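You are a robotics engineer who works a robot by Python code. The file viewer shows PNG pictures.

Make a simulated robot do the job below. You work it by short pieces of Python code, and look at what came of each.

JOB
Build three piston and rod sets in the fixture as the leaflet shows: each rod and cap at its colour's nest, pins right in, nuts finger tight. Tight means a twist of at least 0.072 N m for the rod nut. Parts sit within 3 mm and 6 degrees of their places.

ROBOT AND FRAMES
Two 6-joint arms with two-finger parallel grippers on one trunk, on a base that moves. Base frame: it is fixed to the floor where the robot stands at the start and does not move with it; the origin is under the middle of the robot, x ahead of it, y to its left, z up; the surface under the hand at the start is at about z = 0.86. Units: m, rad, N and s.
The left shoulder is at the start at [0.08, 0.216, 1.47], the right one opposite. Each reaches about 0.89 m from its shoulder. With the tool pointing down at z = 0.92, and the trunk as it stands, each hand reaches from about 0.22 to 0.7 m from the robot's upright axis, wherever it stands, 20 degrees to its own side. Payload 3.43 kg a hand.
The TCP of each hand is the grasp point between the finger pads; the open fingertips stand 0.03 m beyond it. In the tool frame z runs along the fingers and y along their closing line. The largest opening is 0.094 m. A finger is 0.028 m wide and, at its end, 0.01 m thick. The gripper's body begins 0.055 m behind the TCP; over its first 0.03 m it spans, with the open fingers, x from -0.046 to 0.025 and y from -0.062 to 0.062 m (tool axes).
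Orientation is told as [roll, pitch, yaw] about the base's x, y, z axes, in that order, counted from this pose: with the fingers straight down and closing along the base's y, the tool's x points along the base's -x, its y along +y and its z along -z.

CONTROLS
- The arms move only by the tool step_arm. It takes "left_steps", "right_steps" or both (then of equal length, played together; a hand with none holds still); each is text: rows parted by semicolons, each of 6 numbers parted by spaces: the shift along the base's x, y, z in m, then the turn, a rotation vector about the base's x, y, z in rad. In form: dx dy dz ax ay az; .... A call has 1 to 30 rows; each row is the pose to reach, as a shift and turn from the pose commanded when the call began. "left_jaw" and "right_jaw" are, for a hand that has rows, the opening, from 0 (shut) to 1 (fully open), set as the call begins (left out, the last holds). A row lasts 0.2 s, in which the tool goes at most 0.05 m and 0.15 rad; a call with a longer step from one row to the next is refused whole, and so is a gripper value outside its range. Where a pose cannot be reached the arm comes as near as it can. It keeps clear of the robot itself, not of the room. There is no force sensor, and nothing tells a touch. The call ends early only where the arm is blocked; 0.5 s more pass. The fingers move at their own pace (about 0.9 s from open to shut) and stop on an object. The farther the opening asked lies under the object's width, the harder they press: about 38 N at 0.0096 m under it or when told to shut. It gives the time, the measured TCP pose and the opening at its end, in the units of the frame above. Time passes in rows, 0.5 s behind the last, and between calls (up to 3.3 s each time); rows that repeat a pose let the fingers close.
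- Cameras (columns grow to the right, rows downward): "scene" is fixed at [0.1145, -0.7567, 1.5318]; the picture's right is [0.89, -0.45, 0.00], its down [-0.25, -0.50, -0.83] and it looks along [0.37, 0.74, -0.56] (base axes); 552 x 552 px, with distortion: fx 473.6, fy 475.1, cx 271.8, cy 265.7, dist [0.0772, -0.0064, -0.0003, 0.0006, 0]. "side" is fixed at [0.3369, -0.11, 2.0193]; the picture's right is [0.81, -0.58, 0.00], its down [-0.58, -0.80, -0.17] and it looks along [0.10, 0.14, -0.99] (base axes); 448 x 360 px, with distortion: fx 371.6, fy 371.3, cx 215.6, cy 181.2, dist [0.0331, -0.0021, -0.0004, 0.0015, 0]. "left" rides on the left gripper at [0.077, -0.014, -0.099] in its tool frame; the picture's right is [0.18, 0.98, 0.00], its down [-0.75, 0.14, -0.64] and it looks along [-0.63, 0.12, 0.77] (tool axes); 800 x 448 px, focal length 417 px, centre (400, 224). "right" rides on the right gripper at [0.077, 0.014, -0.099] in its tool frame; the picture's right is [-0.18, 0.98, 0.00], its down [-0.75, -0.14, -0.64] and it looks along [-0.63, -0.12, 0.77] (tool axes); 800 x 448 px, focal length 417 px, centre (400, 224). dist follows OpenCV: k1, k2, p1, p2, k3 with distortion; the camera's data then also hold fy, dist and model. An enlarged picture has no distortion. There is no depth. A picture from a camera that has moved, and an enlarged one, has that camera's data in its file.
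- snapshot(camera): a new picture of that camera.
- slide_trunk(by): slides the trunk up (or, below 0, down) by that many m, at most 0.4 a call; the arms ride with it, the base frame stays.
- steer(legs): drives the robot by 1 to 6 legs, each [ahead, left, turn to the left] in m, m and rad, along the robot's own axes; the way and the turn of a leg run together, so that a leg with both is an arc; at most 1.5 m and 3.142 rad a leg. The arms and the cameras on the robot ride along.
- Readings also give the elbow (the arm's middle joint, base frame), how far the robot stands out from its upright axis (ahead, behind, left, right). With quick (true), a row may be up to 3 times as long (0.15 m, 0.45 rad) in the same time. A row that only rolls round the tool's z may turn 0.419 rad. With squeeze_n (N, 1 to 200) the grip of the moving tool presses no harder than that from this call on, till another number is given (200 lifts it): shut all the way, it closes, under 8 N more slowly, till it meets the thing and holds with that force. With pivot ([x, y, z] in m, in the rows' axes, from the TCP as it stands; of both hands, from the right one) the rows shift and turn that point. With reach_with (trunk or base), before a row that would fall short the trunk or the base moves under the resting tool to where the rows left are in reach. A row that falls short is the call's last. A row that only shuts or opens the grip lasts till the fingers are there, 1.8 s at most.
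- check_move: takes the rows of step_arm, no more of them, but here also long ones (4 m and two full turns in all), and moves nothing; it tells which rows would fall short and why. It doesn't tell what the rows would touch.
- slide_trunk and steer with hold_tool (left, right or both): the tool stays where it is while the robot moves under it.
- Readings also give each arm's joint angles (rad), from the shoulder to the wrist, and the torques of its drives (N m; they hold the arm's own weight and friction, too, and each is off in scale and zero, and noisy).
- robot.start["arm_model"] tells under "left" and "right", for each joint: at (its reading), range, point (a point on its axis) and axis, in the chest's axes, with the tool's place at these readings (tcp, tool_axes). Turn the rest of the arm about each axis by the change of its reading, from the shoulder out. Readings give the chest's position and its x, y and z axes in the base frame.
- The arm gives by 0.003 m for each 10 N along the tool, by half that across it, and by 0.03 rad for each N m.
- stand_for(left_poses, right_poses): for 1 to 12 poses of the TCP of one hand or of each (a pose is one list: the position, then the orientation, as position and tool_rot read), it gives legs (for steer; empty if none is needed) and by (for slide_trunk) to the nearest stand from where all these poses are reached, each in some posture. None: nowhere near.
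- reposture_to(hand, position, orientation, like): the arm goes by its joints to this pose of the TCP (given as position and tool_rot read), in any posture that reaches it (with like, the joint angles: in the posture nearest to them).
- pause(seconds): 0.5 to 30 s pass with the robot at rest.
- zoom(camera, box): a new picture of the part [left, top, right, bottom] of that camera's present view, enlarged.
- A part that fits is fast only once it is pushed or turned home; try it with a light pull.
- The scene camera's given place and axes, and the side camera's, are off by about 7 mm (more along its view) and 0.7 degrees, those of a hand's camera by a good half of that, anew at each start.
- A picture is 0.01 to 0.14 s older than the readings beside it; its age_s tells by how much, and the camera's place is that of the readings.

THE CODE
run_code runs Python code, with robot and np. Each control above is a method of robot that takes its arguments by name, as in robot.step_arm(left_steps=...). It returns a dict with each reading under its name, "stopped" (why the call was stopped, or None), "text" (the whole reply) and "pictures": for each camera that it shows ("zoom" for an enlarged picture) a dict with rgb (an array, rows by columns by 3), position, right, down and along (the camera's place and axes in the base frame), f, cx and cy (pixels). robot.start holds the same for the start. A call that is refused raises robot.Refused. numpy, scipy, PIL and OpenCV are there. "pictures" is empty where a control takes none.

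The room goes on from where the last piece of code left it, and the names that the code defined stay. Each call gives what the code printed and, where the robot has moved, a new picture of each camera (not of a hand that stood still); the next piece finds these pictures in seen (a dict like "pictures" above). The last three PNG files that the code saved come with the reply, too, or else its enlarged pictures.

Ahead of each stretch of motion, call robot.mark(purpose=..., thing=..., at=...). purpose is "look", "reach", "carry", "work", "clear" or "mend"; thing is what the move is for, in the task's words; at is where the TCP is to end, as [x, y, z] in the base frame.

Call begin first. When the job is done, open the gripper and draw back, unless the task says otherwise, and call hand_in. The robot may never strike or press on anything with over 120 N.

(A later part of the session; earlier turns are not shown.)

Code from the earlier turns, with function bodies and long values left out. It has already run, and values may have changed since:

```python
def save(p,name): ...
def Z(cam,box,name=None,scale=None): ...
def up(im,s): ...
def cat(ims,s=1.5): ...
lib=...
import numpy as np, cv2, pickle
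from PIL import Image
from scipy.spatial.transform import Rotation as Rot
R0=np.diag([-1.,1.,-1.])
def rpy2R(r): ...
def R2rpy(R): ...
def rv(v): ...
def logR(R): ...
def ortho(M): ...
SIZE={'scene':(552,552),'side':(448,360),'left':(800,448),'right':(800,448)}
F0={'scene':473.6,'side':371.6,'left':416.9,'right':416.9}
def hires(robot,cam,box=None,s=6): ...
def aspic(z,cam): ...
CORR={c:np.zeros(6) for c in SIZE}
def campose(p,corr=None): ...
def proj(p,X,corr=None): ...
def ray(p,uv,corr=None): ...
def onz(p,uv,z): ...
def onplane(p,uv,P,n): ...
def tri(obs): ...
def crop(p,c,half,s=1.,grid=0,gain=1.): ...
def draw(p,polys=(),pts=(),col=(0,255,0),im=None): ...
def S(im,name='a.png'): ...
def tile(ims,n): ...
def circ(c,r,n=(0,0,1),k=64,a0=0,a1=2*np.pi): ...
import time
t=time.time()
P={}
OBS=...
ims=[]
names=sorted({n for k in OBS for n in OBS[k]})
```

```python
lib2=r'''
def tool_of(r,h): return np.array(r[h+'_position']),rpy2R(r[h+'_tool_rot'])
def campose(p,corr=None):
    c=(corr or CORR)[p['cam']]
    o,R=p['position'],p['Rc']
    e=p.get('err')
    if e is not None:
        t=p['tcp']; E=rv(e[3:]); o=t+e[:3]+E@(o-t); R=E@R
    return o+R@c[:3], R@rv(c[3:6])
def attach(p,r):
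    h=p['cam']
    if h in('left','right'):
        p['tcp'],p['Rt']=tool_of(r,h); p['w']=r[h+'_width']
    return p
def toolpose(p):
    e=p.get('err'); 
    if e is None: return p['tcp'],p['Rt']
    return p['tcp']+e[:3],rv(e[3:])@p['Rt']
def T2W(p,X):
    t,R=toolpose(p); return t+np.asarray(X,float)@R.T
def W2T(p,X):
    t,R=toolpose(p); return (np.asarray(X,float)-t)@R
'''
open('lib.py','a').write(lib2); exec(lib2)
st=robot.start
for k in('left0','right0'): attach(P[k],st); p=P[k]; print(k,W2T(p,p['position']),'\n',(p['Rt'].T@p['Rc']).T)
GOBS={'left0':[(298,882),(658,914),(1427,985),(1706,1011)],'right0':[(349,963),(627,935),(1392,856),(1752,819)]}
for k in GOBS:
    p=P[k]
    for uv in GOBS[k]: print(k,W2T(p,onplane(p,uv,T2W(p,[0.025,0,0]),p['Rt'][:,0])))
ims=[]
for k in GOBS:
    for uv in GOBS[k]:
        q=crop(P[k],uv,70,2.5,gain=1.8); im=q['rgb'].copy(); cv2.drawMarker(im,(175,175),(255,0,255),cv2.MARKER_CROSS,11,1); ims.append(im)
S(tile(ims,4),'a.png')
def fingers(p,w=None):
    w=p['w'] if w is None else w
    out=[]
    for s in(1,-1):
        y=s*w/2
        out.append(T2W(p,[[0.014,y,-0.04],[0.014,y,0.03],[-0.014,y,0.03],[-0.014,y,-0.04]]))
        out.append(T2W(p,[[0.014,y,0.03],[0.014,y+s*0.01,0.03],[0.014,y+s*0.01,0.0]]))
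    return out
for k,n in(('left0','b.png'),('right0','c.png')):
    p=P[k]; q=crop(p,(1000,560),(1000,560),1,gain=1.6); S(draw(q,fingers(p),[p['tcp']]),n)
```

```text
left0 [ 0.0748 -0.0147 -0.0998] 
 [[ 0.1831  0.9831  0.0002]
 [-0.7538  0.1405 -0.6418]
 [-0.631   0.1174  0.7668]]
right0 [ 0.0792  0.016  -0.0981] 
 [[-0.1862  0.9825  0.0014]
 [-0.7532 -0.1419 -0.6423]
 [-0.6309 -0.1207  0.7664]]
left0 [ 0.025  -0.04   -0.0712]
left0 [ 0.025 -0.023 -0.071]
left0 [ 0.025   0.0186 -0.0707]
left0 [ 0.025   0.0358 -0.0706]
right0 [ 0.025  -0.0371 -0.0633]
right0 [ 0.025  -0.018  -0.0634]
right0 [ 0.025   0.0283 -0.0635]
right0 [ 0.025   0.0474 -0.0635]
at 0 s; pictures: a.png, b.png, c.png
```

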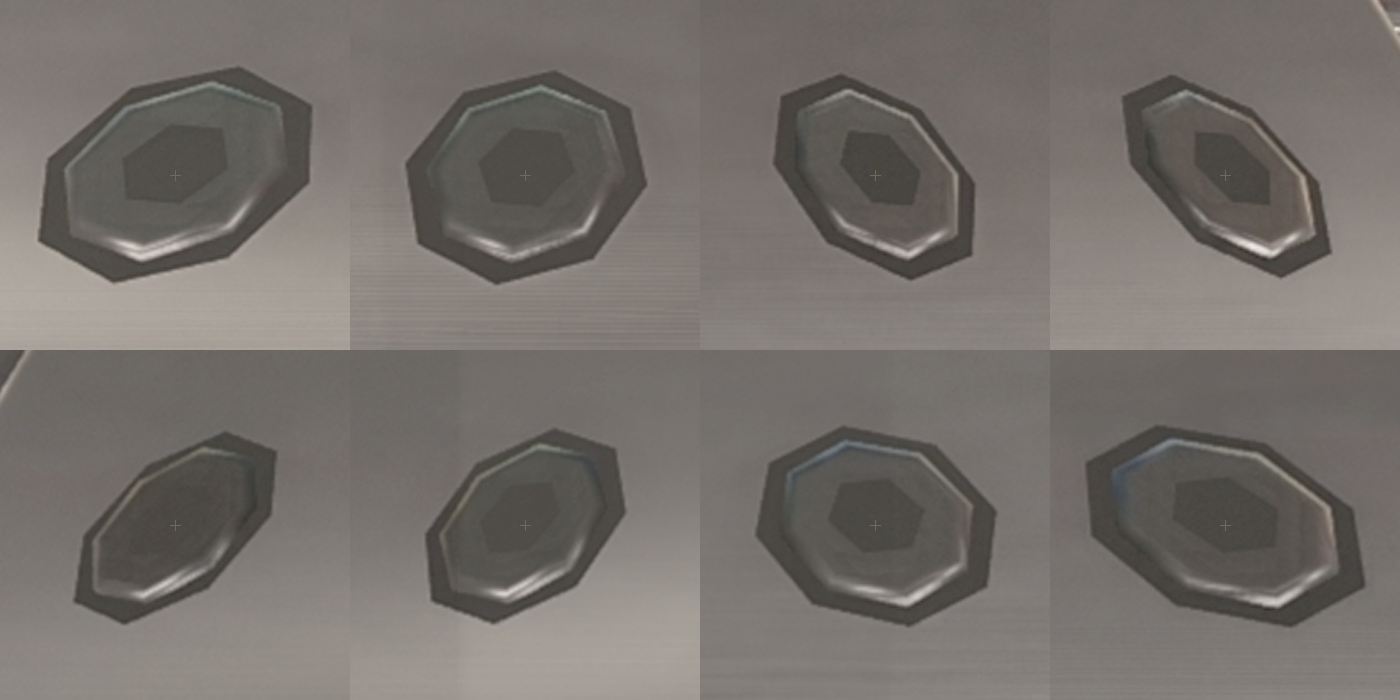

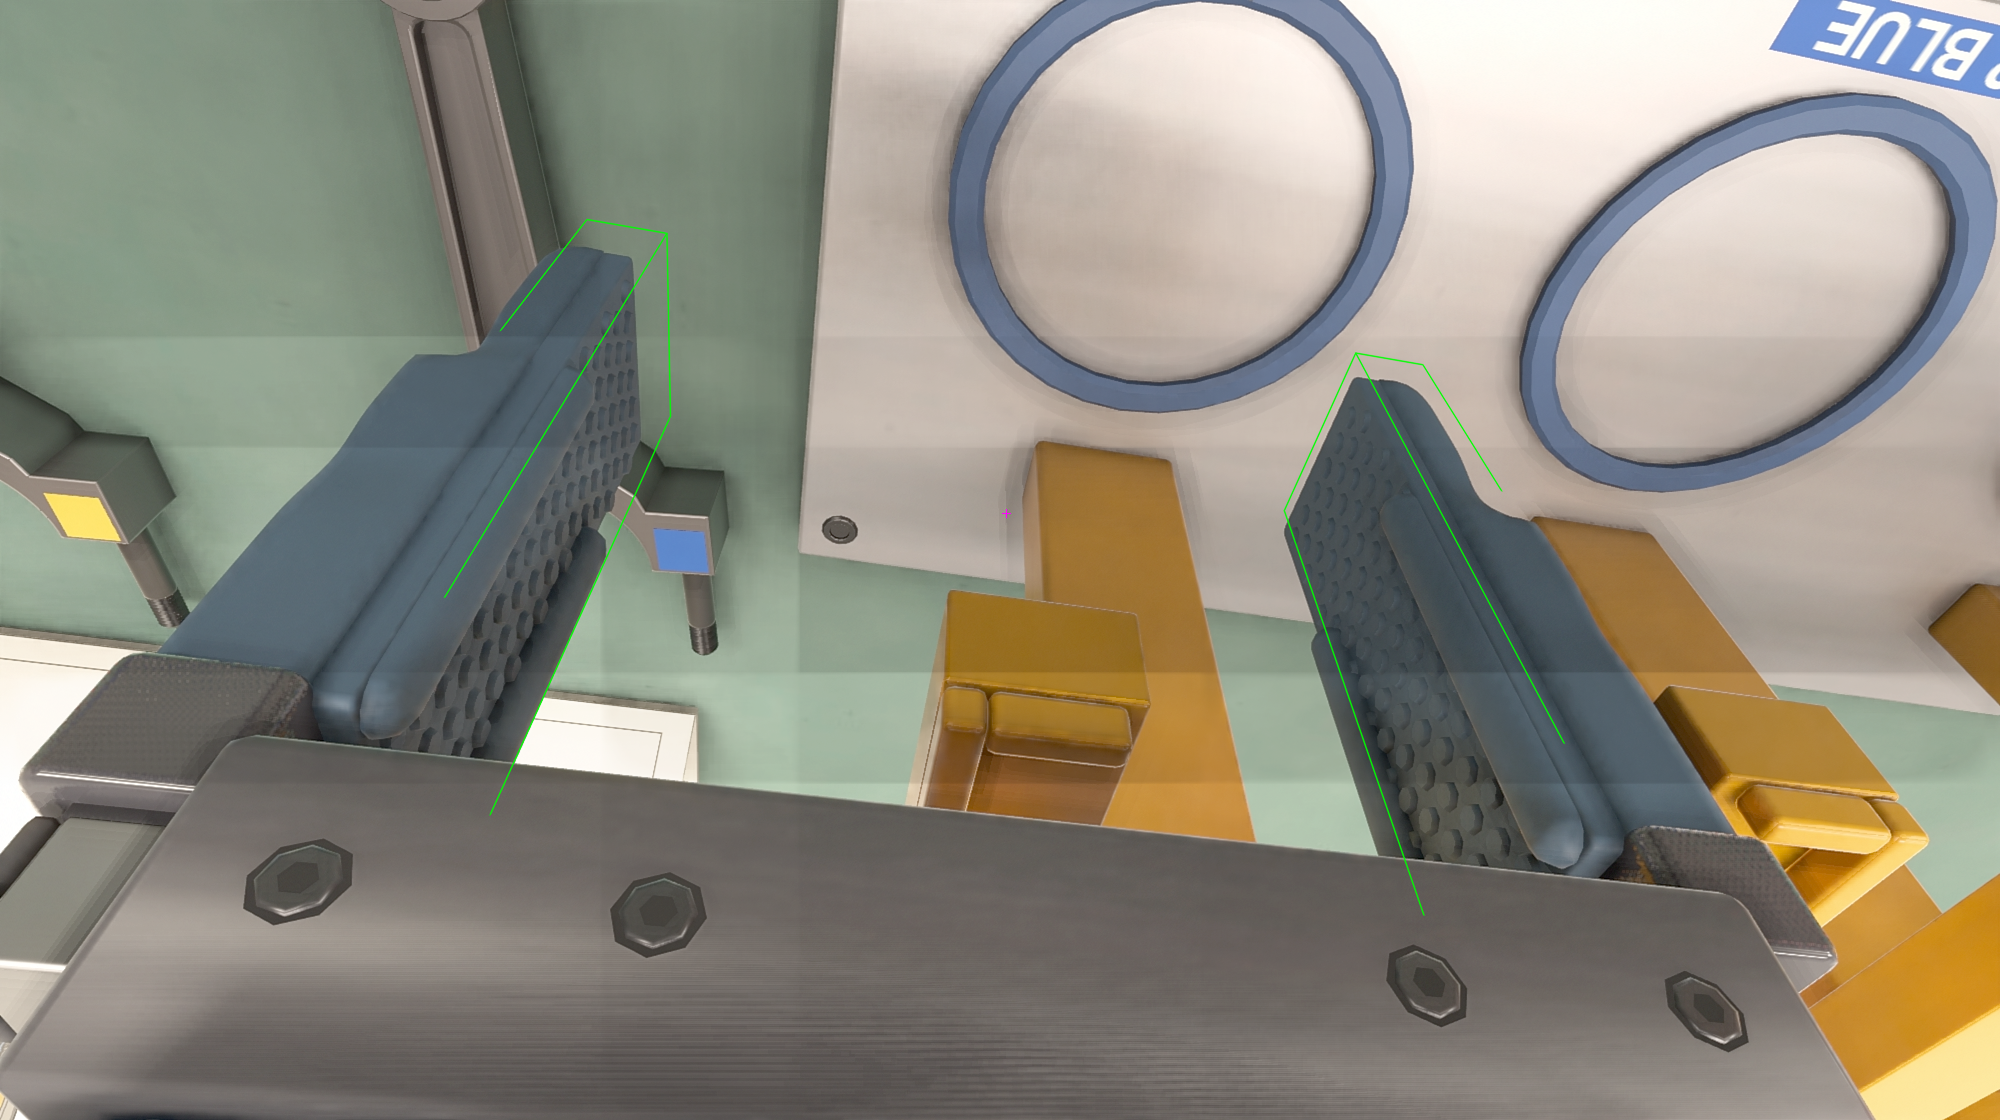

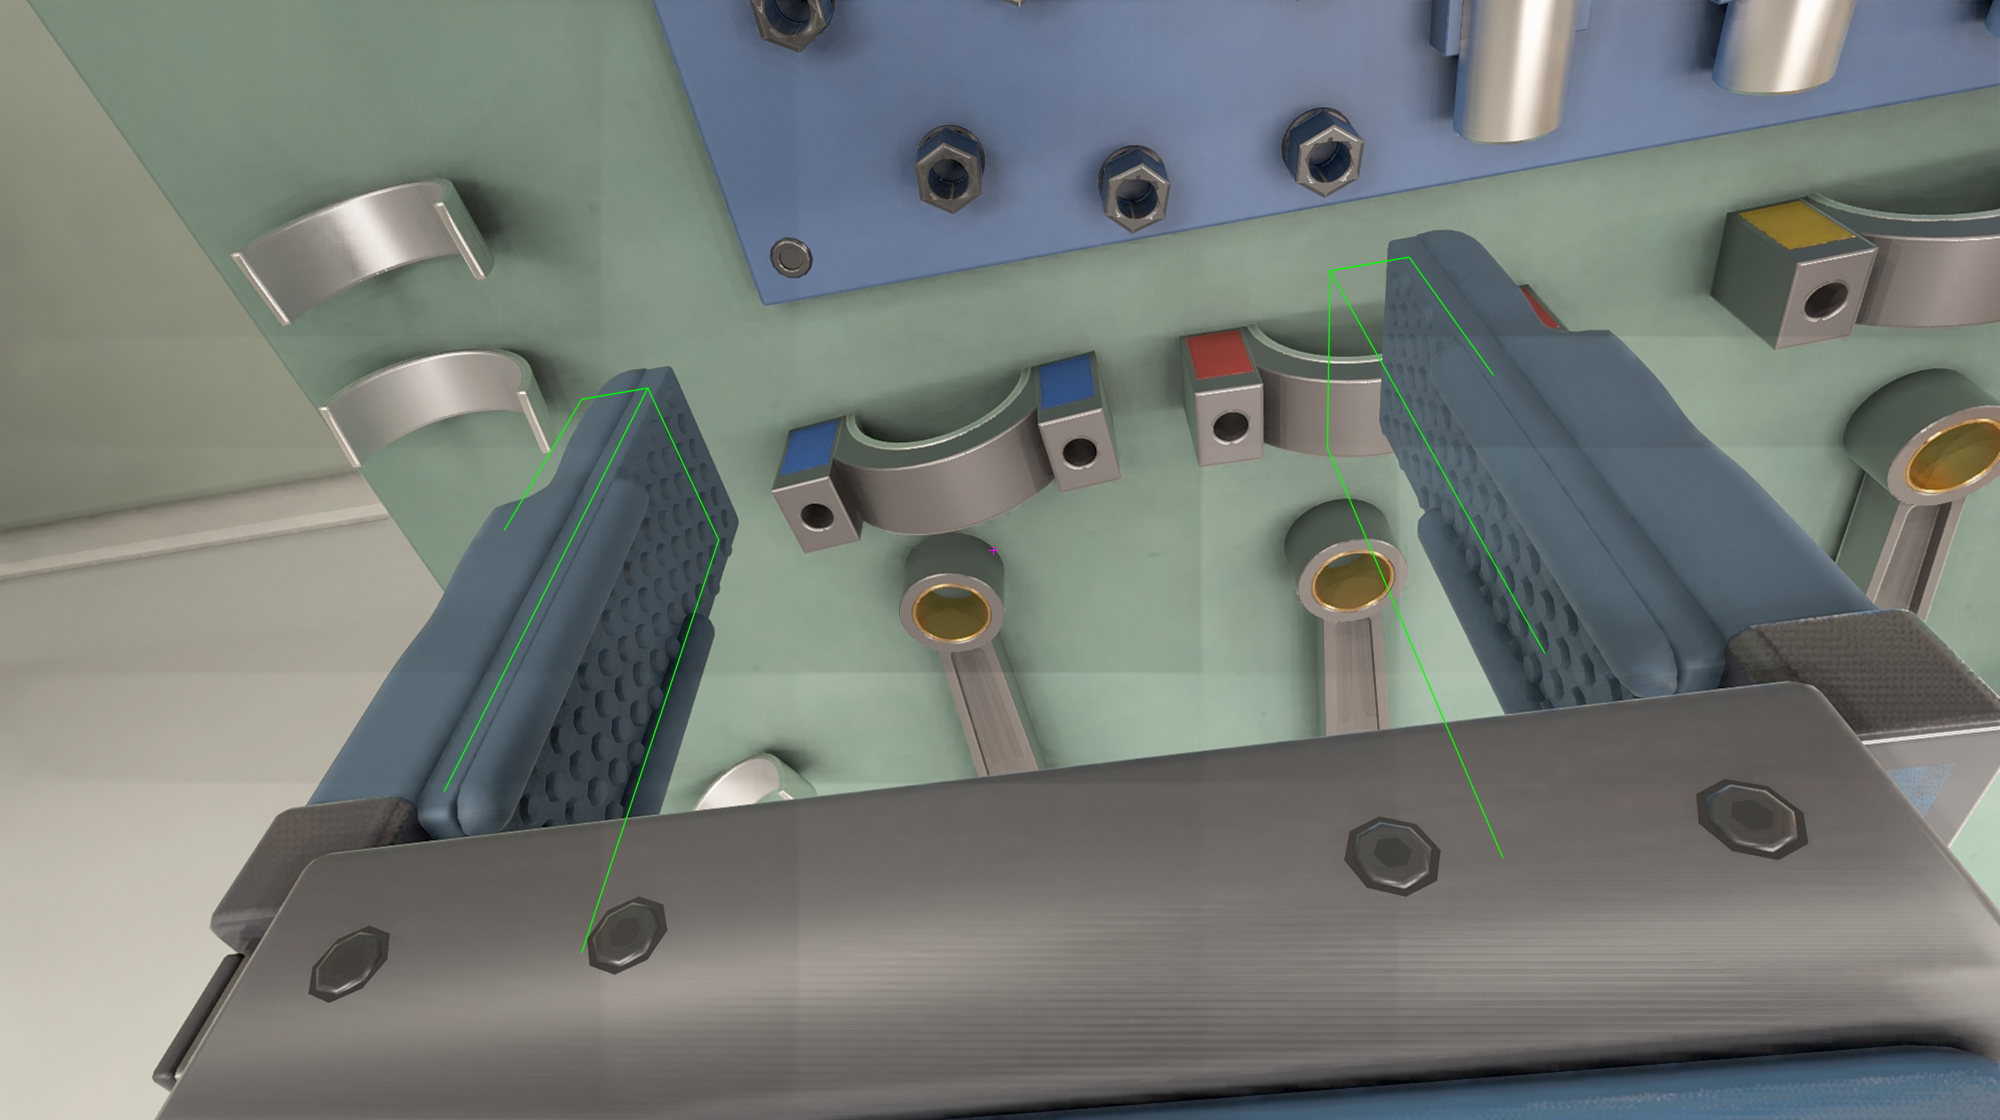

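```python
lib3=r'''
class BA:
    def __init__(s):
        s.v={}; s.prior={}; s.obs=[]; s.cons=[]
    def var(s,n,val,sig=None):
        if n not in s.v: s.v[n]=np.array(val,float).ravel()
        if sig is not None: s.prior[n]=(np.array(val,float).ravel(),np.array(sig,float))
    def solve(s,P,verbose=True,loss='soft_l1'):
        keys=list(s.v); idx=np.cumsum([0]+[len(s.v[k]) for k in keys])
        bypic={}
        for o in s.obs: bypic.setdefault(o[0],[]).append(o)
        def setx(x):
            for k,a,b in zip(keys,idx[:-1],idx[1:]): s.v[k]=x[a:b].copy()
            for c in CORR: CORR[c]=s.v['cam_'+c]
            for k in bypic:
                if 'err_'+k in s.v: P[k]['err']=s.v['err_'+k]
        def res(x,rep=False):
            setx(x); r=[]
            for k,os_ in bypic.items():
                p=P[k]
                X=np.array([ (s.v[o[1]] if isinstance(o[1],str) else o[1](s.v,p)) for o in os_])
                d=proj(p,X)-np.array([o[2] for o in os_]); sg=np.array([o[3] for o in os_])
                r.append((d/sg[:,None]).ravel())
                if rep:
                    e=np.linalg.norm(d,axis=1)
                    print(k,'n',len(e),'rms %.2f'%np.sqrt((e**2).mean()),[(o[4],dd.round(1).tolist()) for o,dd,ee in zip(os_,d,e) if ee>2.5*o[3]], (1000*s.v['err_'+k]).round(1) if 'err_'+k in s.v else '')
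            for n,(m,sg) in s.prior.items(): r.append((s.v[n]-m)/sg)
            for c in s.cons: r.append(np.atleast_1d(c(s.v)))
            return np.concatenate(r)
        x0=np.concatenate([s.v[k] for k in keys])
        o=least_squares(res,x0,x_scale=1e-3,loss=loss,f_scale=2.,max_nfev=30)
        res(o.x,verbose)
        C=np.linalg.pinv(o.jac.T@o.jac); sd=np.sqrt(np.diag(C))
        s.sd={k:sd[a:b] for k,a,b in zip(keys,idx[:-1],idx[1:])}
        if verbose:
            for c in CORR: print(c,(1000*CORR[c]).round(1),(1000*s.sd['cam_'+c]).round(1))
    def see(s,k,n,uv,sig=1.,name=None):
        s.obs.append((k,n,np.array(uv,float),sig,name or str(n)))
'''
open('lib.py','a').write(lib3); exec(lib3)
B=BA()
for c in('scene','side'): B.var('cam_'+c,np.zeros(6),[.006,.006,.009,.01,.01,.01])
for c in('left','right'): B.var('cam_'+c,np.zeros(6),[.003,.003,.005,.005,.005,.005])
ESIG=[.0004]*3+[.0012]*3
for k in('left0','right0'): B.var('err_'+k,np.zeros(6),ESIG)
ZG={'s':.875,'c':.875,'t':.866,'e':.882,'m':.882,'h':.888,'n':.88,'l':.874}
for g,z in ZG.items(): B.var('z_'+g,[z])
def addpt(k,n,uv,sig=1.):
    if n not in B.v:
        g=n[0]; B.var(n,onz(P[k],uv,B.v['z_'+g][0]))
        B.cons.append(lambda v,n=n,g=g:(v[n][2]-v['z_'+g][0])/0.0001)
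    B.see(k,n,uv,sig,n)
for k in OBS:
    for n,uv in OBS[k].items():
        addpt(k,n,uv,(1. if k[0]=='s' else 1.5)*(2 if n[0]=='c' else 1))
B.var('gs',[0.025,0.04,0.022,-0.067],[.003,.01,.01,.01])
B.var('gf',[0.0137,0.0,0.0298],[.0005,.0004,.0005])
def gscrew(i): return lambda v,p:T2W(p,[v['gs'][0],[-v['gs'][1],-v['gs'][2],v['gs'][2],v['gs'][1]][i],v['gs'][3]])
def gtip(sx,sy): return lambda v,p:T2W(p,[sx*v['gf'][0],sy*(p['w']/2+v['gf'][1]),v['gf'][2]])
for k in GOBS:
    for i,uv in enumerate(GOBS[k]): B.see(k,gscrew(i),uv,1.,'gs%d'%i)
for k,l in {'left0':[(632,257),(640,440),(1355,378),(1284,533)],'right0':[(667,366),(738,522),(1389,241),(1380,420)]}.items():
    for (sx,sy),uv in zip([(1,-1),(-1,-1),(1,1),(-1,1)],l): B.see(k,gtip(sx,sy),uv,3.,'tip%d%d'%(sx,sy))
B.solve(P)
for k in B.v:
    if not k.startswith('cam'): print(k,B.v[k],(1000*B.sd[k]).round(1))
for k in('left0','right0'): p=P[k]; o,R=campose(p); print(W2T(p,o),'\n',(toolpose(p)[1].T@R).T)
```

```text
side0 n 28 rms 0.93 [('hBR', [-2.0, 2.8])] 
scene0 n 30 rms 0.55 [] 
right0 n 19 rms 0.99 [] [-0.1  0.1 -0.1  0.6  0.  -0.1]
left0 n 12 rms 0.95 [] [ 0.1 -0.1  0.1 -0.5 -0.3  0.3]
scene [ 3.1 -3.6  9.7 -4.4 -1.5 -0.1] [2.1 2.7 2.5 2.4 2.1 2.6]
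side [-0.8 -1.8  5.4  0.3 -0.8 -5.8] [4.6 4.5 2.8 3.8 4.1 2.2]
left [ 1.7 -4.9  4.  -7.6  1.5  4.6] [0.3 0.7 1.6 3.9 2.1 1.2]
right [-4.7  3.1  4.9  1.3 -1.5 -1.2] [0.3 0.7 1.6 3.6 1.9 1.1]
err_left0 [ 0.0001 -0.0001  0.0001 -0.0005 -0.0003  0.0003] [0.4 0.4 0.4 1.2 1.2 1.2]
err_right0 [-0.0001  0.0001 -0.0001  0.0006  0.     -0.0001] [0.4 0.4 0.4 1.2 1.2 1.1]
z_s [0.8733] [2.]
z_c [0.8722] [2.2]
z_t [0.8682] [1.9]
z_e [0.8788] [1.9]
z_m [0.8808] [1.9]
z_h [0.8882] [1.8]
z_n [0.88] [1.9]
z_l [0.8729] [2.1]
sFL [0.4723 0.4532 0.8733] [1.8 2.  2. ]
sFR [0.4724 0.0557 0.8733] [1.3 0.9 2. ]
sBR [0.6303 0.0555 0.8733] [1.6 0.7 2. ]
cBR [0.6407 0.0455 0.8722] [1.8 0.9 2.2]
cFL [0.4632 0.4633 0.8722] [2.  2.3 2.2]
tFL [ 0.3403 -0.0263  0.8682] [1.1 0.8 1.9]
tBL [ 0.4033 -0.0263  0.8682] [1.2 0.8 1.9]
eB [ 0.5027 -0.0307  0.8788] [1.3 0.7 1.9]
eY [ 0.5175 -0.1775  0.8788] [1.2 0.5 1.9]
eR [ 0.5093 -0.2888  0.8788] [1.2 0.7 1.9]
mBL [0.6386 0.0152 0.8808] [1.5 0.6 1.9]
mBR [ 0.6448 -0.0527  0.8808] [1.5 0.7 1.9]
mYL [ 0.655  -0.1362  0.8808] [1.5 0.7 1.9]
mYR [ 0.6586 -0.2043  0.8808] [1.5 0.8 1.9]
mRL [ 0.6475 -0.25    0.8808] [1.5 0.8 1.9]
mRR [ 0.6499 -0.3179  0.8808] [1.5 0.9 1.9]
hYL [ 0.4426 -0.015   0.8882] [1.2 0.7 1.8]
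hYR [ 0.4457 -0.0827  0.8882] [1.1 0.6 1.8]
hRL [ 0.4554 -0.142   0.8882] [1.1 0.6 1.8]
hRR [ 0.4542 -0.2096  0.8882] [1.1 0.5 1.8]
hBL [ 0.455  -0.2454  0.8882] [1.1 0.6 1.8]
hBR [ 0.4623 -0.3131  0.8882] [1.1 0.7 1.8]
n1 [ 0.3992 -0.1856  0.88  ] [1.  0.5 1.9]
n2 [ 0.3607 -0.1911  0.88  ] [1.  0.6 1.9]
lr1 [0.4771 0.4187 0.8729] [1.8 2.  2.1]
lr2 [0.4657 0.4181 0.8729] [1.8 2.  2.1]
lr3 [0.4661 0.36   0.8729] [1.7 1.8 2.1]
lr4 [0.4776 0.3602 0.8729] [1.7 1.7 2.1]
tBR [ 0.4034 -0.3039  0.8682] [1.1 0.7 1.9]
tFR [ 0.3403 -0.3037  0.8682] [1.1 0.8 1.9]
n3 [ 0.3996 -0.2256  0.88  ] [1.  0.5 1.9]
n4 [ 0.3522 -0.2428  0.88  ] [1.  0.7 1.9]
n5 [ 0.3884 -0.2631  0.88  ] [1.  0.6 1.9]
n6 [ 0.3523 -0.2855  0.88  ] [1.  0.7 1.9]
gs [ 0.0235  0.0399  0.0219 -0.0635] [0.9 0.7 0.4 1.2]
gf [0.0137 0.0007 0.0296] [0.2 0.5 0.5]
[ 0.0763 -0.0132 -0.0936] 
 [[ 0.1806  0.9835 -0.0039]
 [-0.7498  0.1351 -0.6477]
 [-0.6365  0.1199  0.7619]]
[ 0.0746  0.0103 -0.0963] 
 [[-0.1863  0.9825  0.0033]
 [-0.7542 -0.1409 -0.6413]
 [-0.6296 -0.122   0.7672]]
at 0 s; pictures: none, as the robot has not moved
```

```python
s0=P['side0'];c0=P['scene0'];l0=P['left0'];r0=P['right0']
q1=crop(s0,(420,260),(250,230),3.5); S(q1,'a.png')
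q2=crop(c0,(320,290),(330,240),3,gain=1.3); S(q2,'b.png')
q3=crop(s0,(290,670),(230,300),3,gain=1.3); S(q3,'c.png')
```

```text
at 0 s; pictures: a.png, b.png, c.png
```

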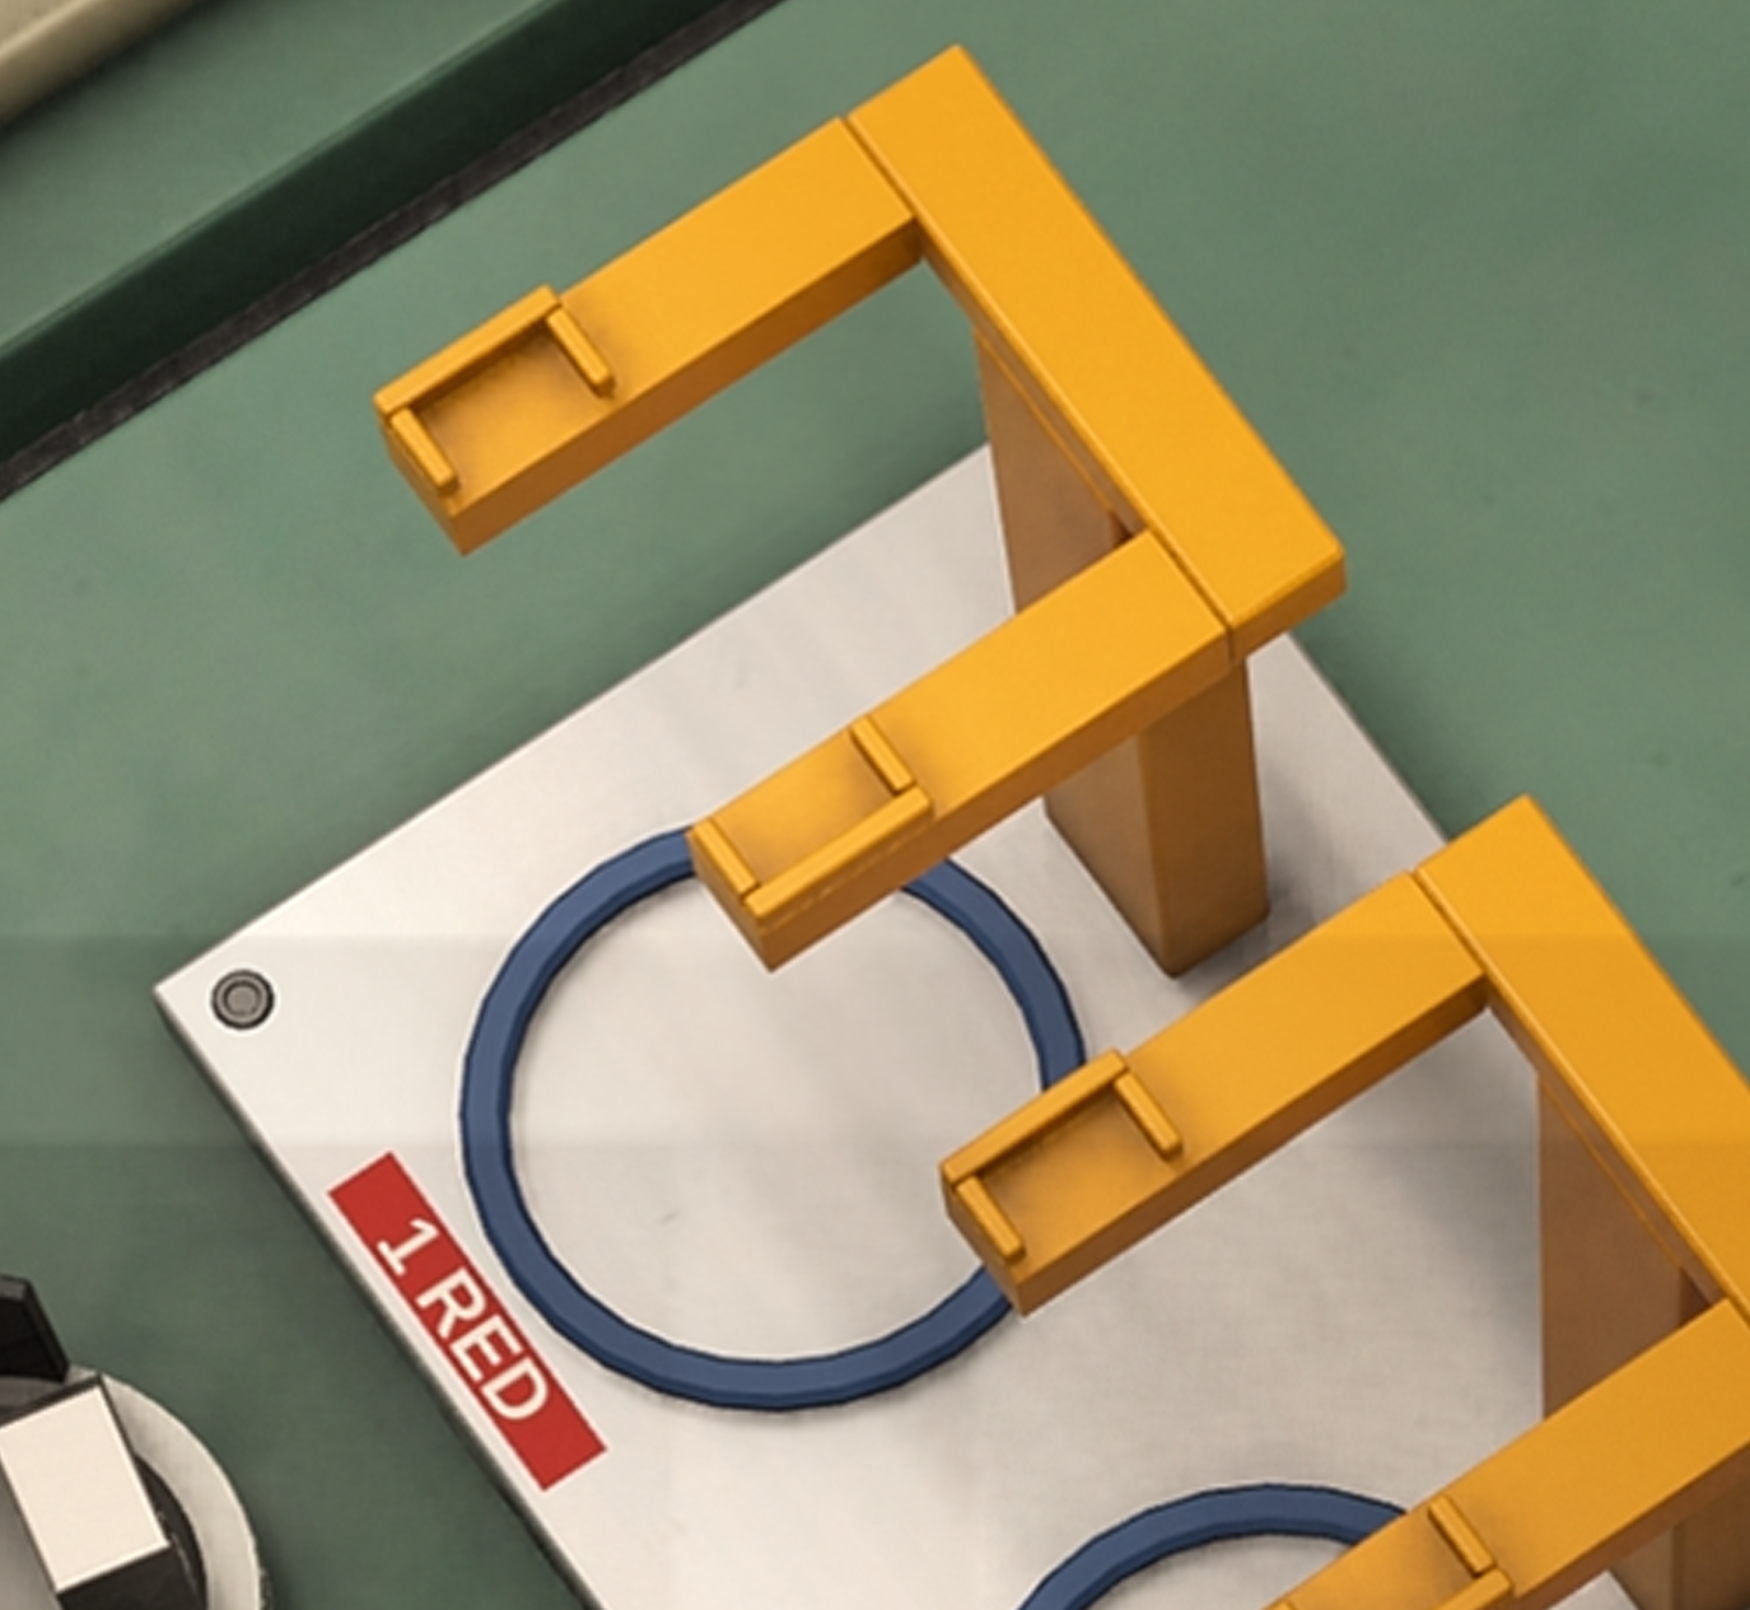

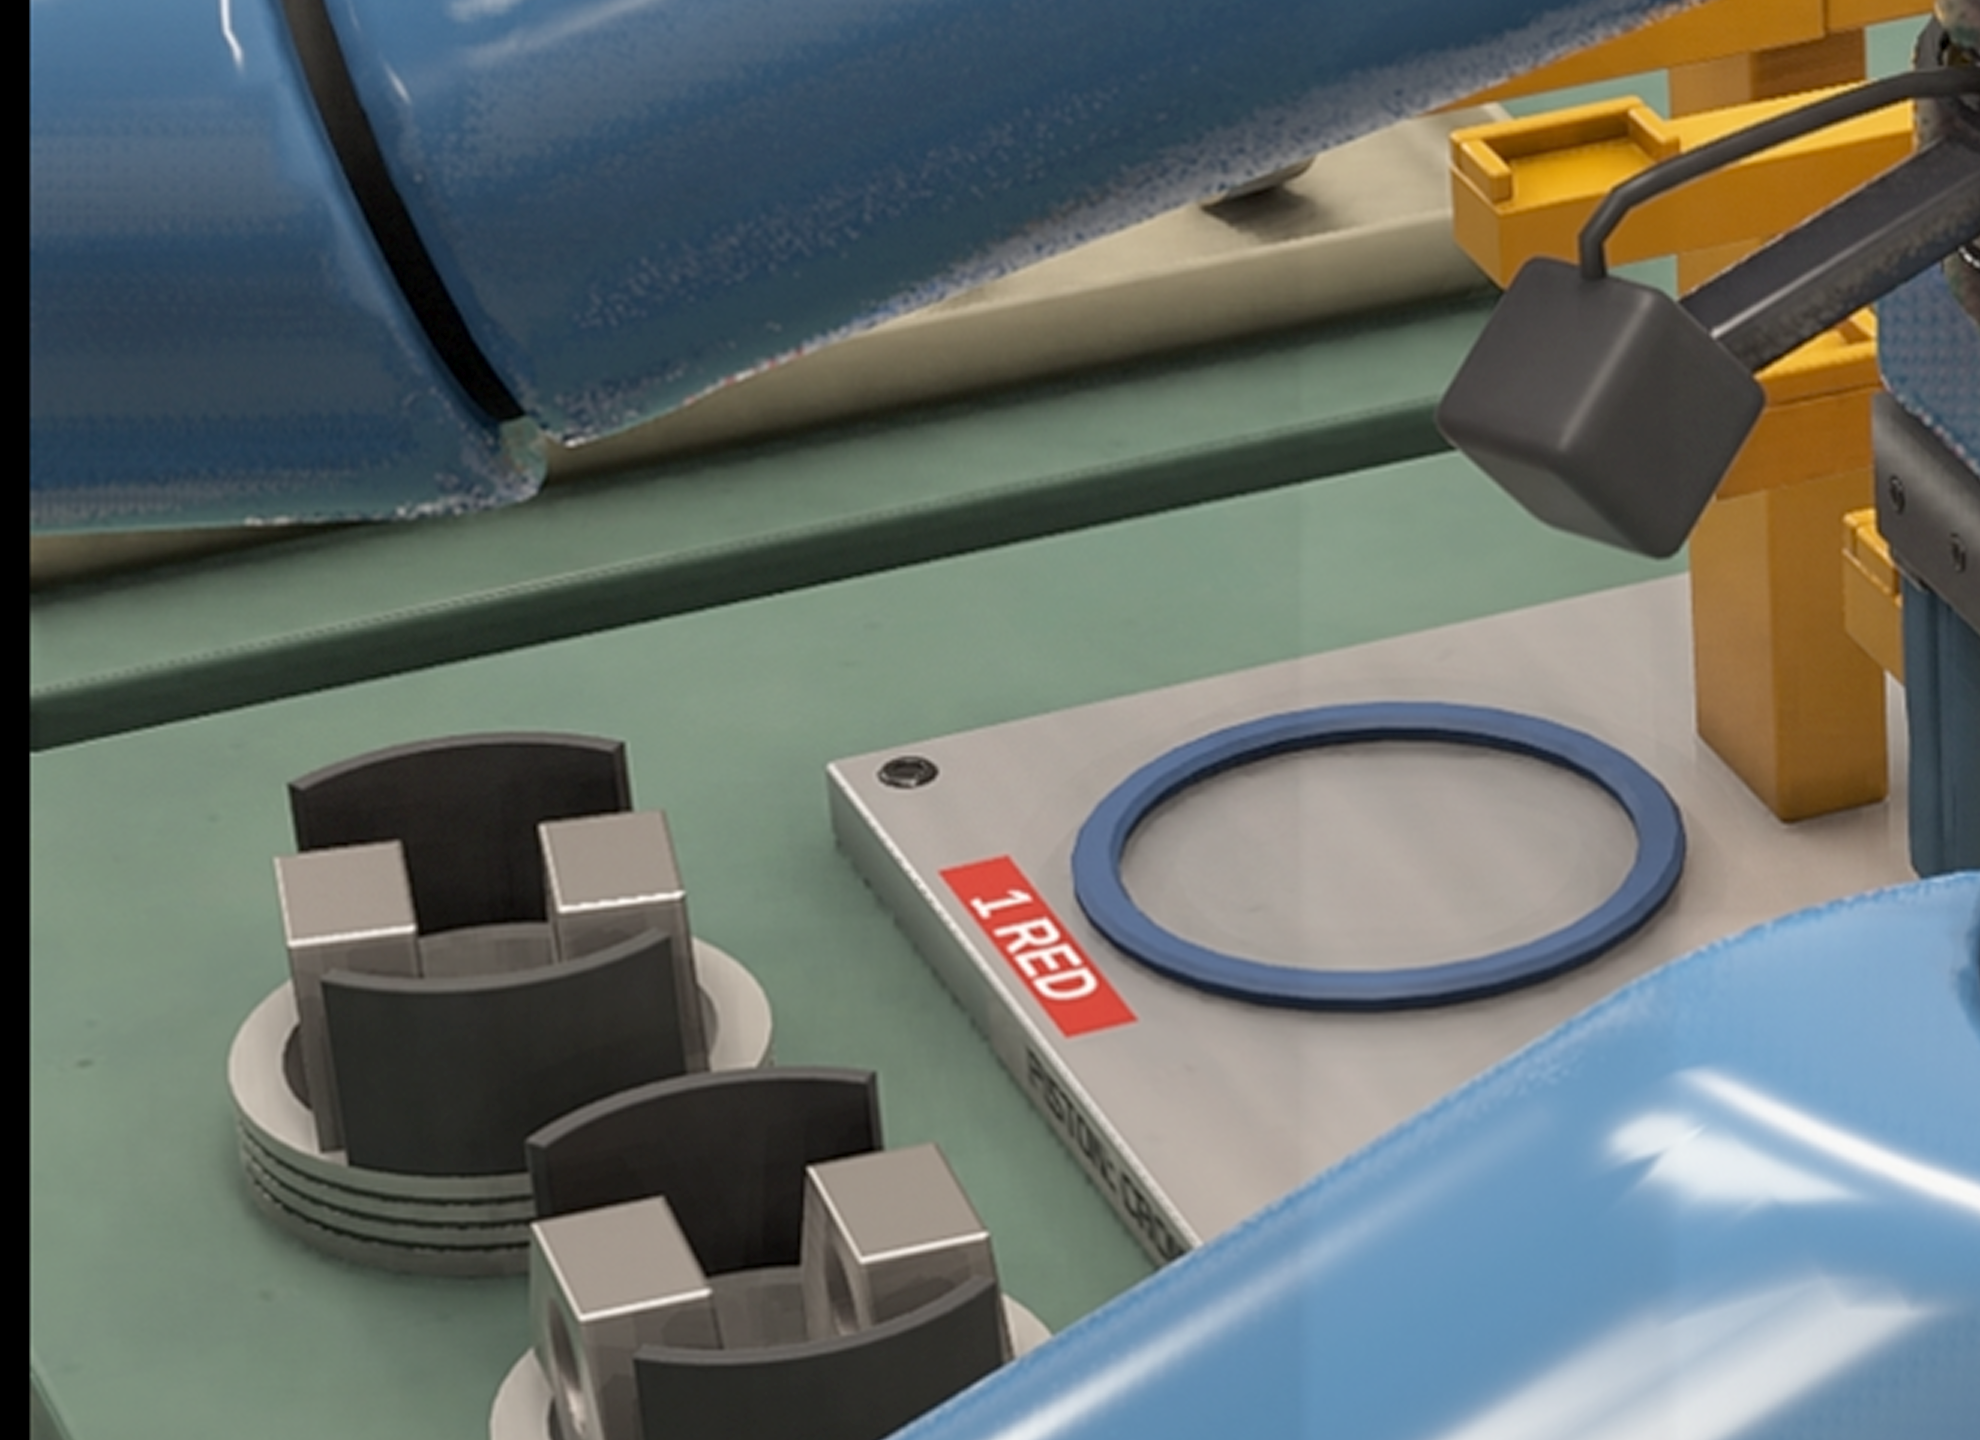

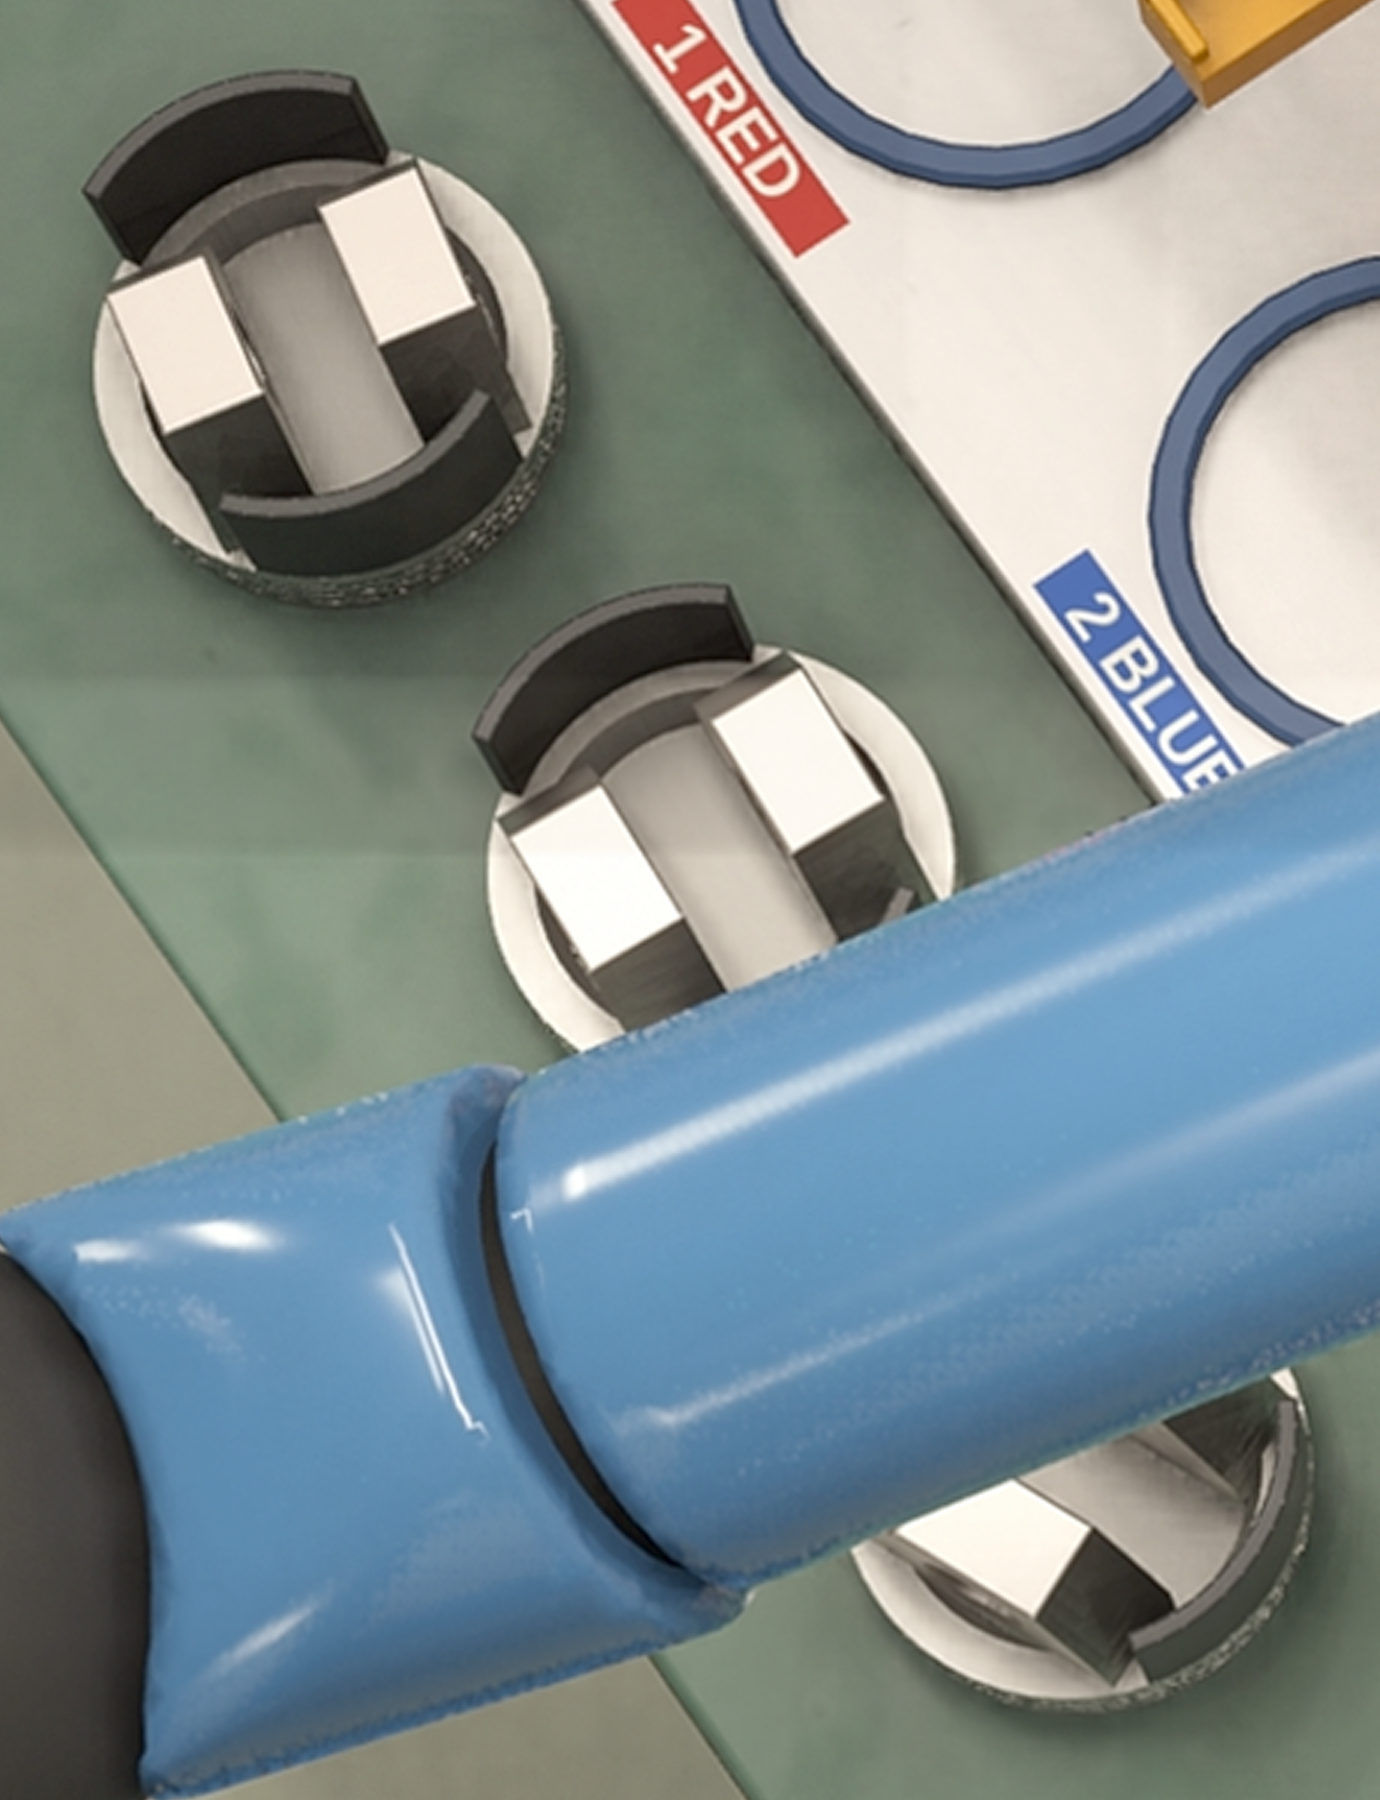

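```python
A=[(107,297),(203,256),(262,392),(166,435),(319,208),(414,166),(476,303),(380,344),(82,191),(355,76),(222,512),(490,397)]
Bq=[(275,858),(402,841),(415,932),(289,945),(539,823),(665,811),(684,893),(558,908),(289,785),(626,738),(326,981),(673,937)]
X1=np.array([tri([(q3,a),(q2,b)])[0] for a,b in zip(A,Bq)]);print(X1)
A2=[(509,839),(599,785),(682,916),(591,972),(713,722),(802,668),(885,797),(793,853)]
B2=[(531,1223),(665,1196),(711,1289),(581,1319),(806,1168),(934,1143),(988,1232),(861,1261)]
X2=np.array([tri([(q3,a),(q2,b)])[0] for a,b in zip(A2,B2)]);print(X2)
for X in(X1,X2):
    c=X[:8].mean(0); d=X[4:8].mean(0)-X[:4].mean(0); a=np.arctan2(d[1],d[0]); print(c,np.degrees(a)); print((X-c)@rv([0,0,a]))
zb=X1[:8,2].mean()
a,b=onz(q3,(1091,1528),zb),onz(q3,(1036,1616),zb); print('p3',a,b,np.degrees(np.arctan2(*(a-b)[[1,0]])))
print('lip',tri([(q1,(940,1170)),(q2,(1451,135))]), tri([(q1,(1022,1283)),(q2,(1502,216))]))
print('post',onz(q1,(1172,980),.873),onz(q1,(1270,912),.873),onz(q2,(1785,824),.873),onz(q2,(1698,735),.873),onz(l0,(1037,441),.873),onz(l0,(1171,460),.873))
def fitcirc(X):
    X=np.array(X);A=np.c_[2*X[:,:2],np.ones(len(X))];s=np.linalg.lstsq(A,(X[:,:2]**2).sum(1),rcond=None)[0];return s[:2],np.sqrt(s[2]+s[0]**2+s[1]**2)
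for z in(.873,.875,.877):
    print(z,'red in',fitcirc([onz(q1,u,z) for u in[(512,1120),(770,1360),(1040,1075),(600,927),(590,1290),(950,1295)]]),'out',fitcirc([onz(q1,u,z) for u in[(460,1115),(770,1412),(1086,1060),(560,893),(560,1330),(970,1340)]]))
    print(z,'red sc in',fitcirc([onz(q2,u,z) for u in[(1119,865),(1637,840),(1380,972),(1400,731)]]),'out',fitcirc([onz(q2,u,z) for u in[(1072,868),(1687,845),(1380,1001),(1400,701)]]))
    print(z,'yel in',fitcirc([onz(l0,u,z) for u in[(986,205),(1160,384),(1374,160),(1205,2)]]),'out',fitcirc([onz(l0,u,z) for u in[(949,205),(1160,412),(1413,160)]]))
    print(z,'blue in',fitcirc([onz(l0,u,z) for u in[(1556,380),(1660,463),(1948,230),(1840,134)]]),'out',fitcirc([onz(l0,u,z) for u in[(1520,395),(1660,492),(1997,210),(1858,93)]]))
for z in(1.01,1.02,1.03):
    print(z,[onz(q1,u,z) for u in[(465,555),(772,971),(1025,1316)]],[onz(l0,u,z) for u in[(948,590),(1137,612),(1672,686),(1826,706)]])
print('table edge',onz(s0,(0,520),.861),onz(s0,(920,1850),.861),onz(s0,(1075,1850),.861),onz(s0,(1526,1500),.861),'wall',onz(s0,(975,0),.861),onz(s0,(1345,460),.861),'left',onz(s0,(0,280),.861),'leaflet',onz(s0,(1093,698),.863),onz(s0,(1526,1262),.863),tri([(s0,(1500,335)),(robot_p:=aspic(Z('scene',[0,0,552,552]),'scene'),(418,155))]))
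```

```text
[[0.3601 0.4096 0.9061]
 [0.3783 0.406  0.9063]
 [0.3728 0.3799 0.9049]
 [0.3546 0.3826 0.9059]
 [0.3991 0.4017 0.9064]
 [0.4175 0.3989 0.9053]
 [0.412  0.3715 0.9059]
 [0.3939 0.3749 0.9062]
 [0.3673 0.4273 0.9084]
 [0.4177 0.417  0.9094]
 [0.3551 0.3639 0.909 ]
 [0.4048 0.3545 0.9086]]
[[0.3628 0.2874 0.9065]
 [0.3814 0.2862 0.9065]
 [0.3797 0.2587 0.9066]
 [0.3613 0.2596 0.9063]
 [0.4028 0.2846 0.9063]
 [0.4212 0.2837 0.906 ]
 [0.4197 0.2562 0.9063]
 [0.4013 0.2572 0.9061]]
[0.386  0.3906 0.9059] -11.195631653056783
[[-0.0292  0.0135  0.0002]
 [-0.0106  0.0135  0.0005]
 [-0.0109 -0.0131 -0.001 ]
 [-0.0292 -0.0139 -0.    ]
 [ 0.0107  0.0134  0.0005]
 [ 0.0292  0.0142 -0.0005]
 [ 0.0292 -0.0137  0.    ]
 [ 0.0108 -0.0139  0.0003]
 [-0.0255  0.0323  0.0025]
 [ 0.026   0.032   0.0035]
 [-0.0252 -0.0323  0.0032]
 [ 0.0254 -0.0318  0.0027]]
[0.3913 0.2717 0.9063] -3.6535511511812233
[[-0.0294  0.0138  0.0002]
 [-0.0108  0.0139  0.0002]
 [-0.0107 -0.0137  0.0003]
 [-0.0291 -0.014  -0.    ]
 [ 0.0107  0.0136  0.    ]
 [ 0.0291  0.0139 -0.0003]
 [ 0.0294 -0.0136 -0.    ]
 [ 0.0109 -0.0138 -0.0003]]
p3 [0.3763 0.1303 0.9059] [0.3602 0.1232 0.9059] 23.747604740496012
lip (array([0.5154, 0.2993, 1.0366]), [np.float64(0.06), np.float64(0.06)]) (array([0.516 , 0.2822, 1.0311]), [np.float64(0.3), np.float64(0.3)])
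post [0.5925 0.3723 0.873 ] [0.6114 0.3727 0.873 ] [0.5927 0.3728 0.873 ] [0.5924 0.4071 0.873 ] [0.5931 0.1024 0.873 ] [0.5927 0.1374 0.873 ]
0.873 red in (array([0.5303, 0.3904]), np.float64(0.041146229161794716)) out (array([0.53  , 0.3906]), np.float64(0.04909158085776465))
0.873 red sc in (array([0.5312, 0.3945]), np.float64(0.04076081173448239)) out (array([0.5318, 0.395 ]), np.float64(0.049582565244079564))
0.873 yel in (array([0.5306, 0.1205]), np.float64(0.04170294698515513)) out (array([0.5308, 0.1206]), np.float64(0.049543035855516566))
0.873 blue in (array([0.5301, 0.2566]), np.float64(0.04124351516417769)) out (array([0.5306, 0.2574]), np.float64(0.049990757680191664))
0.875 red in (array([0.5299, 0.3895]), np.float64(0.041074124324654404)) out (array([0.5297, 0.3897]), np.float64(0.04900555255056481))
0.875 red sc in (array([0.53 , 0.391]), np.float64(0.040636588001347576)) out (array([0.5306, 0.3915]), np.float64(0.049431456100495555))
0.875 yel in (array([0.5298, 0.12  ]), np.float64(0.041324515562131556)) out (array([0.5301, 0.1201]), np.float64(0.049093459916285546))
0.875 blue in (array([0.5294, 0.2549]), np.float64(0.04086925283352254)) out (array([0.5298, 0.2557]), np.float64(0.0495371189104091))
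0.877 red in (array([0.5296, 0.3886]), np.float64(0.04100201948751801)) out (array([0.5293, 0.3888]), np.float64(0.04891952424336469))
0.877 red sc in (array([0.5287, 0.3875]), np.float64(0.040512364268213655)) out (array([0.5293, 0.388 ]), np.float64(0.049280346956911684))
0.877 yel in (array([0.5291, 0.1195]), np.float64(0.04094608413910861)) out (array([0.5293, 0.1196]), np.float64(0.048643883977051695))
0.877 blue in (array([0.5287, 0.2531]), np.float64(0.04049499050286515)) out (array([0.5291, 0.2539]), np.float64(0.04908348014062019))
1.01 [array([0.5179, 0.4228, 1.01  ]), array([0.5179, 0.3475, 1.01  ]), array([0.5178, 0.2863, 1.01  ])] [array([0.5245, 0.0741, 1.01  ]), array([0.5241, 0.095 , 1.01  ]), array([0.5244, 0.1599, 1.01  ]), array([0.5243, 0.1802, 1.01  ])]
1.02 [array([0.5161, 0.4175, 1.02  ]), array([0.5161, 0.343 , 1.02  ]), array([0.516 , 0.2824, 1.02  ])] [array([0.5156, 0.0731, 1.02  ]), array([0.5152, 0.0915, 1.02  ]), array([0.5155, 0.1486, 1.02  ]), array([0.5154, 0.1665, 1.02  ])]
1.03 [array([0.5143, 0.4122, 1.03  ]), array([0.5144, 0.3385, 1.03  ]), array([0.5142, 0.2785, 1.03  ])] [array([0.5066, 0.0721, 1.03  ]), array([0.5063, 0.088 , 1.03  ]), array([0.5065, 0.1373, 1.03  ]), array([0.5065, 0.1528, 1.03  ])]
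table edge [0.3029 0.4362 0.861 ] [ 0.3018 -0.4007  0.861 ] [ 0.3638 -0.4448  0.861 ] [ 0.6499 -0.4433  0.861 ] wall [0.9182 0.3767 0.861 ] [0.9184 0.0412 0.861 ] left [0.3779 0.5532 0.861 ] leaflet [0.7246 0.014  0.863 ] [ 0.7243 -0.3509  0.863 ] (array([0.8697, 0.0146, 1.1255]), [np.float64(3.84), np.float64(3.84)])
at 0 s; pictures: 084_zoom.png
```

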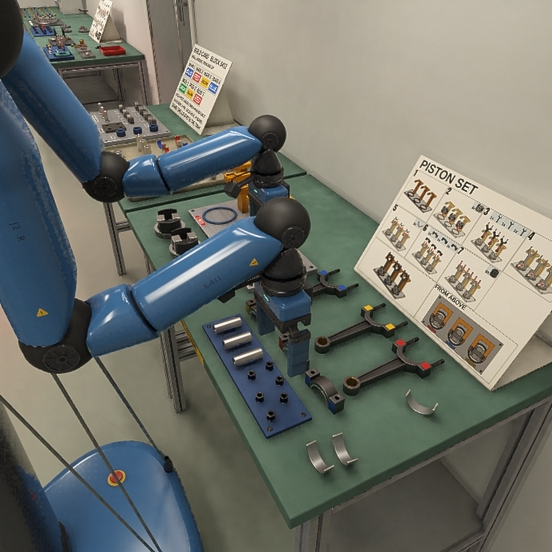

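```python
q4=crop(c0,(1470,1260),(330,260),3,gain=1.4); S(q4,'a.png')
q5=crop(s0,(1280,1320),(220,210),4,gain=1.3); S(q5,'b.png')
q6=crop(c0,(860,1340),(350,260),2.8,gain=1.5); S(q6,'c.png')
```

```text
at 0 s; pictures: a.png, b.png, c.png
```

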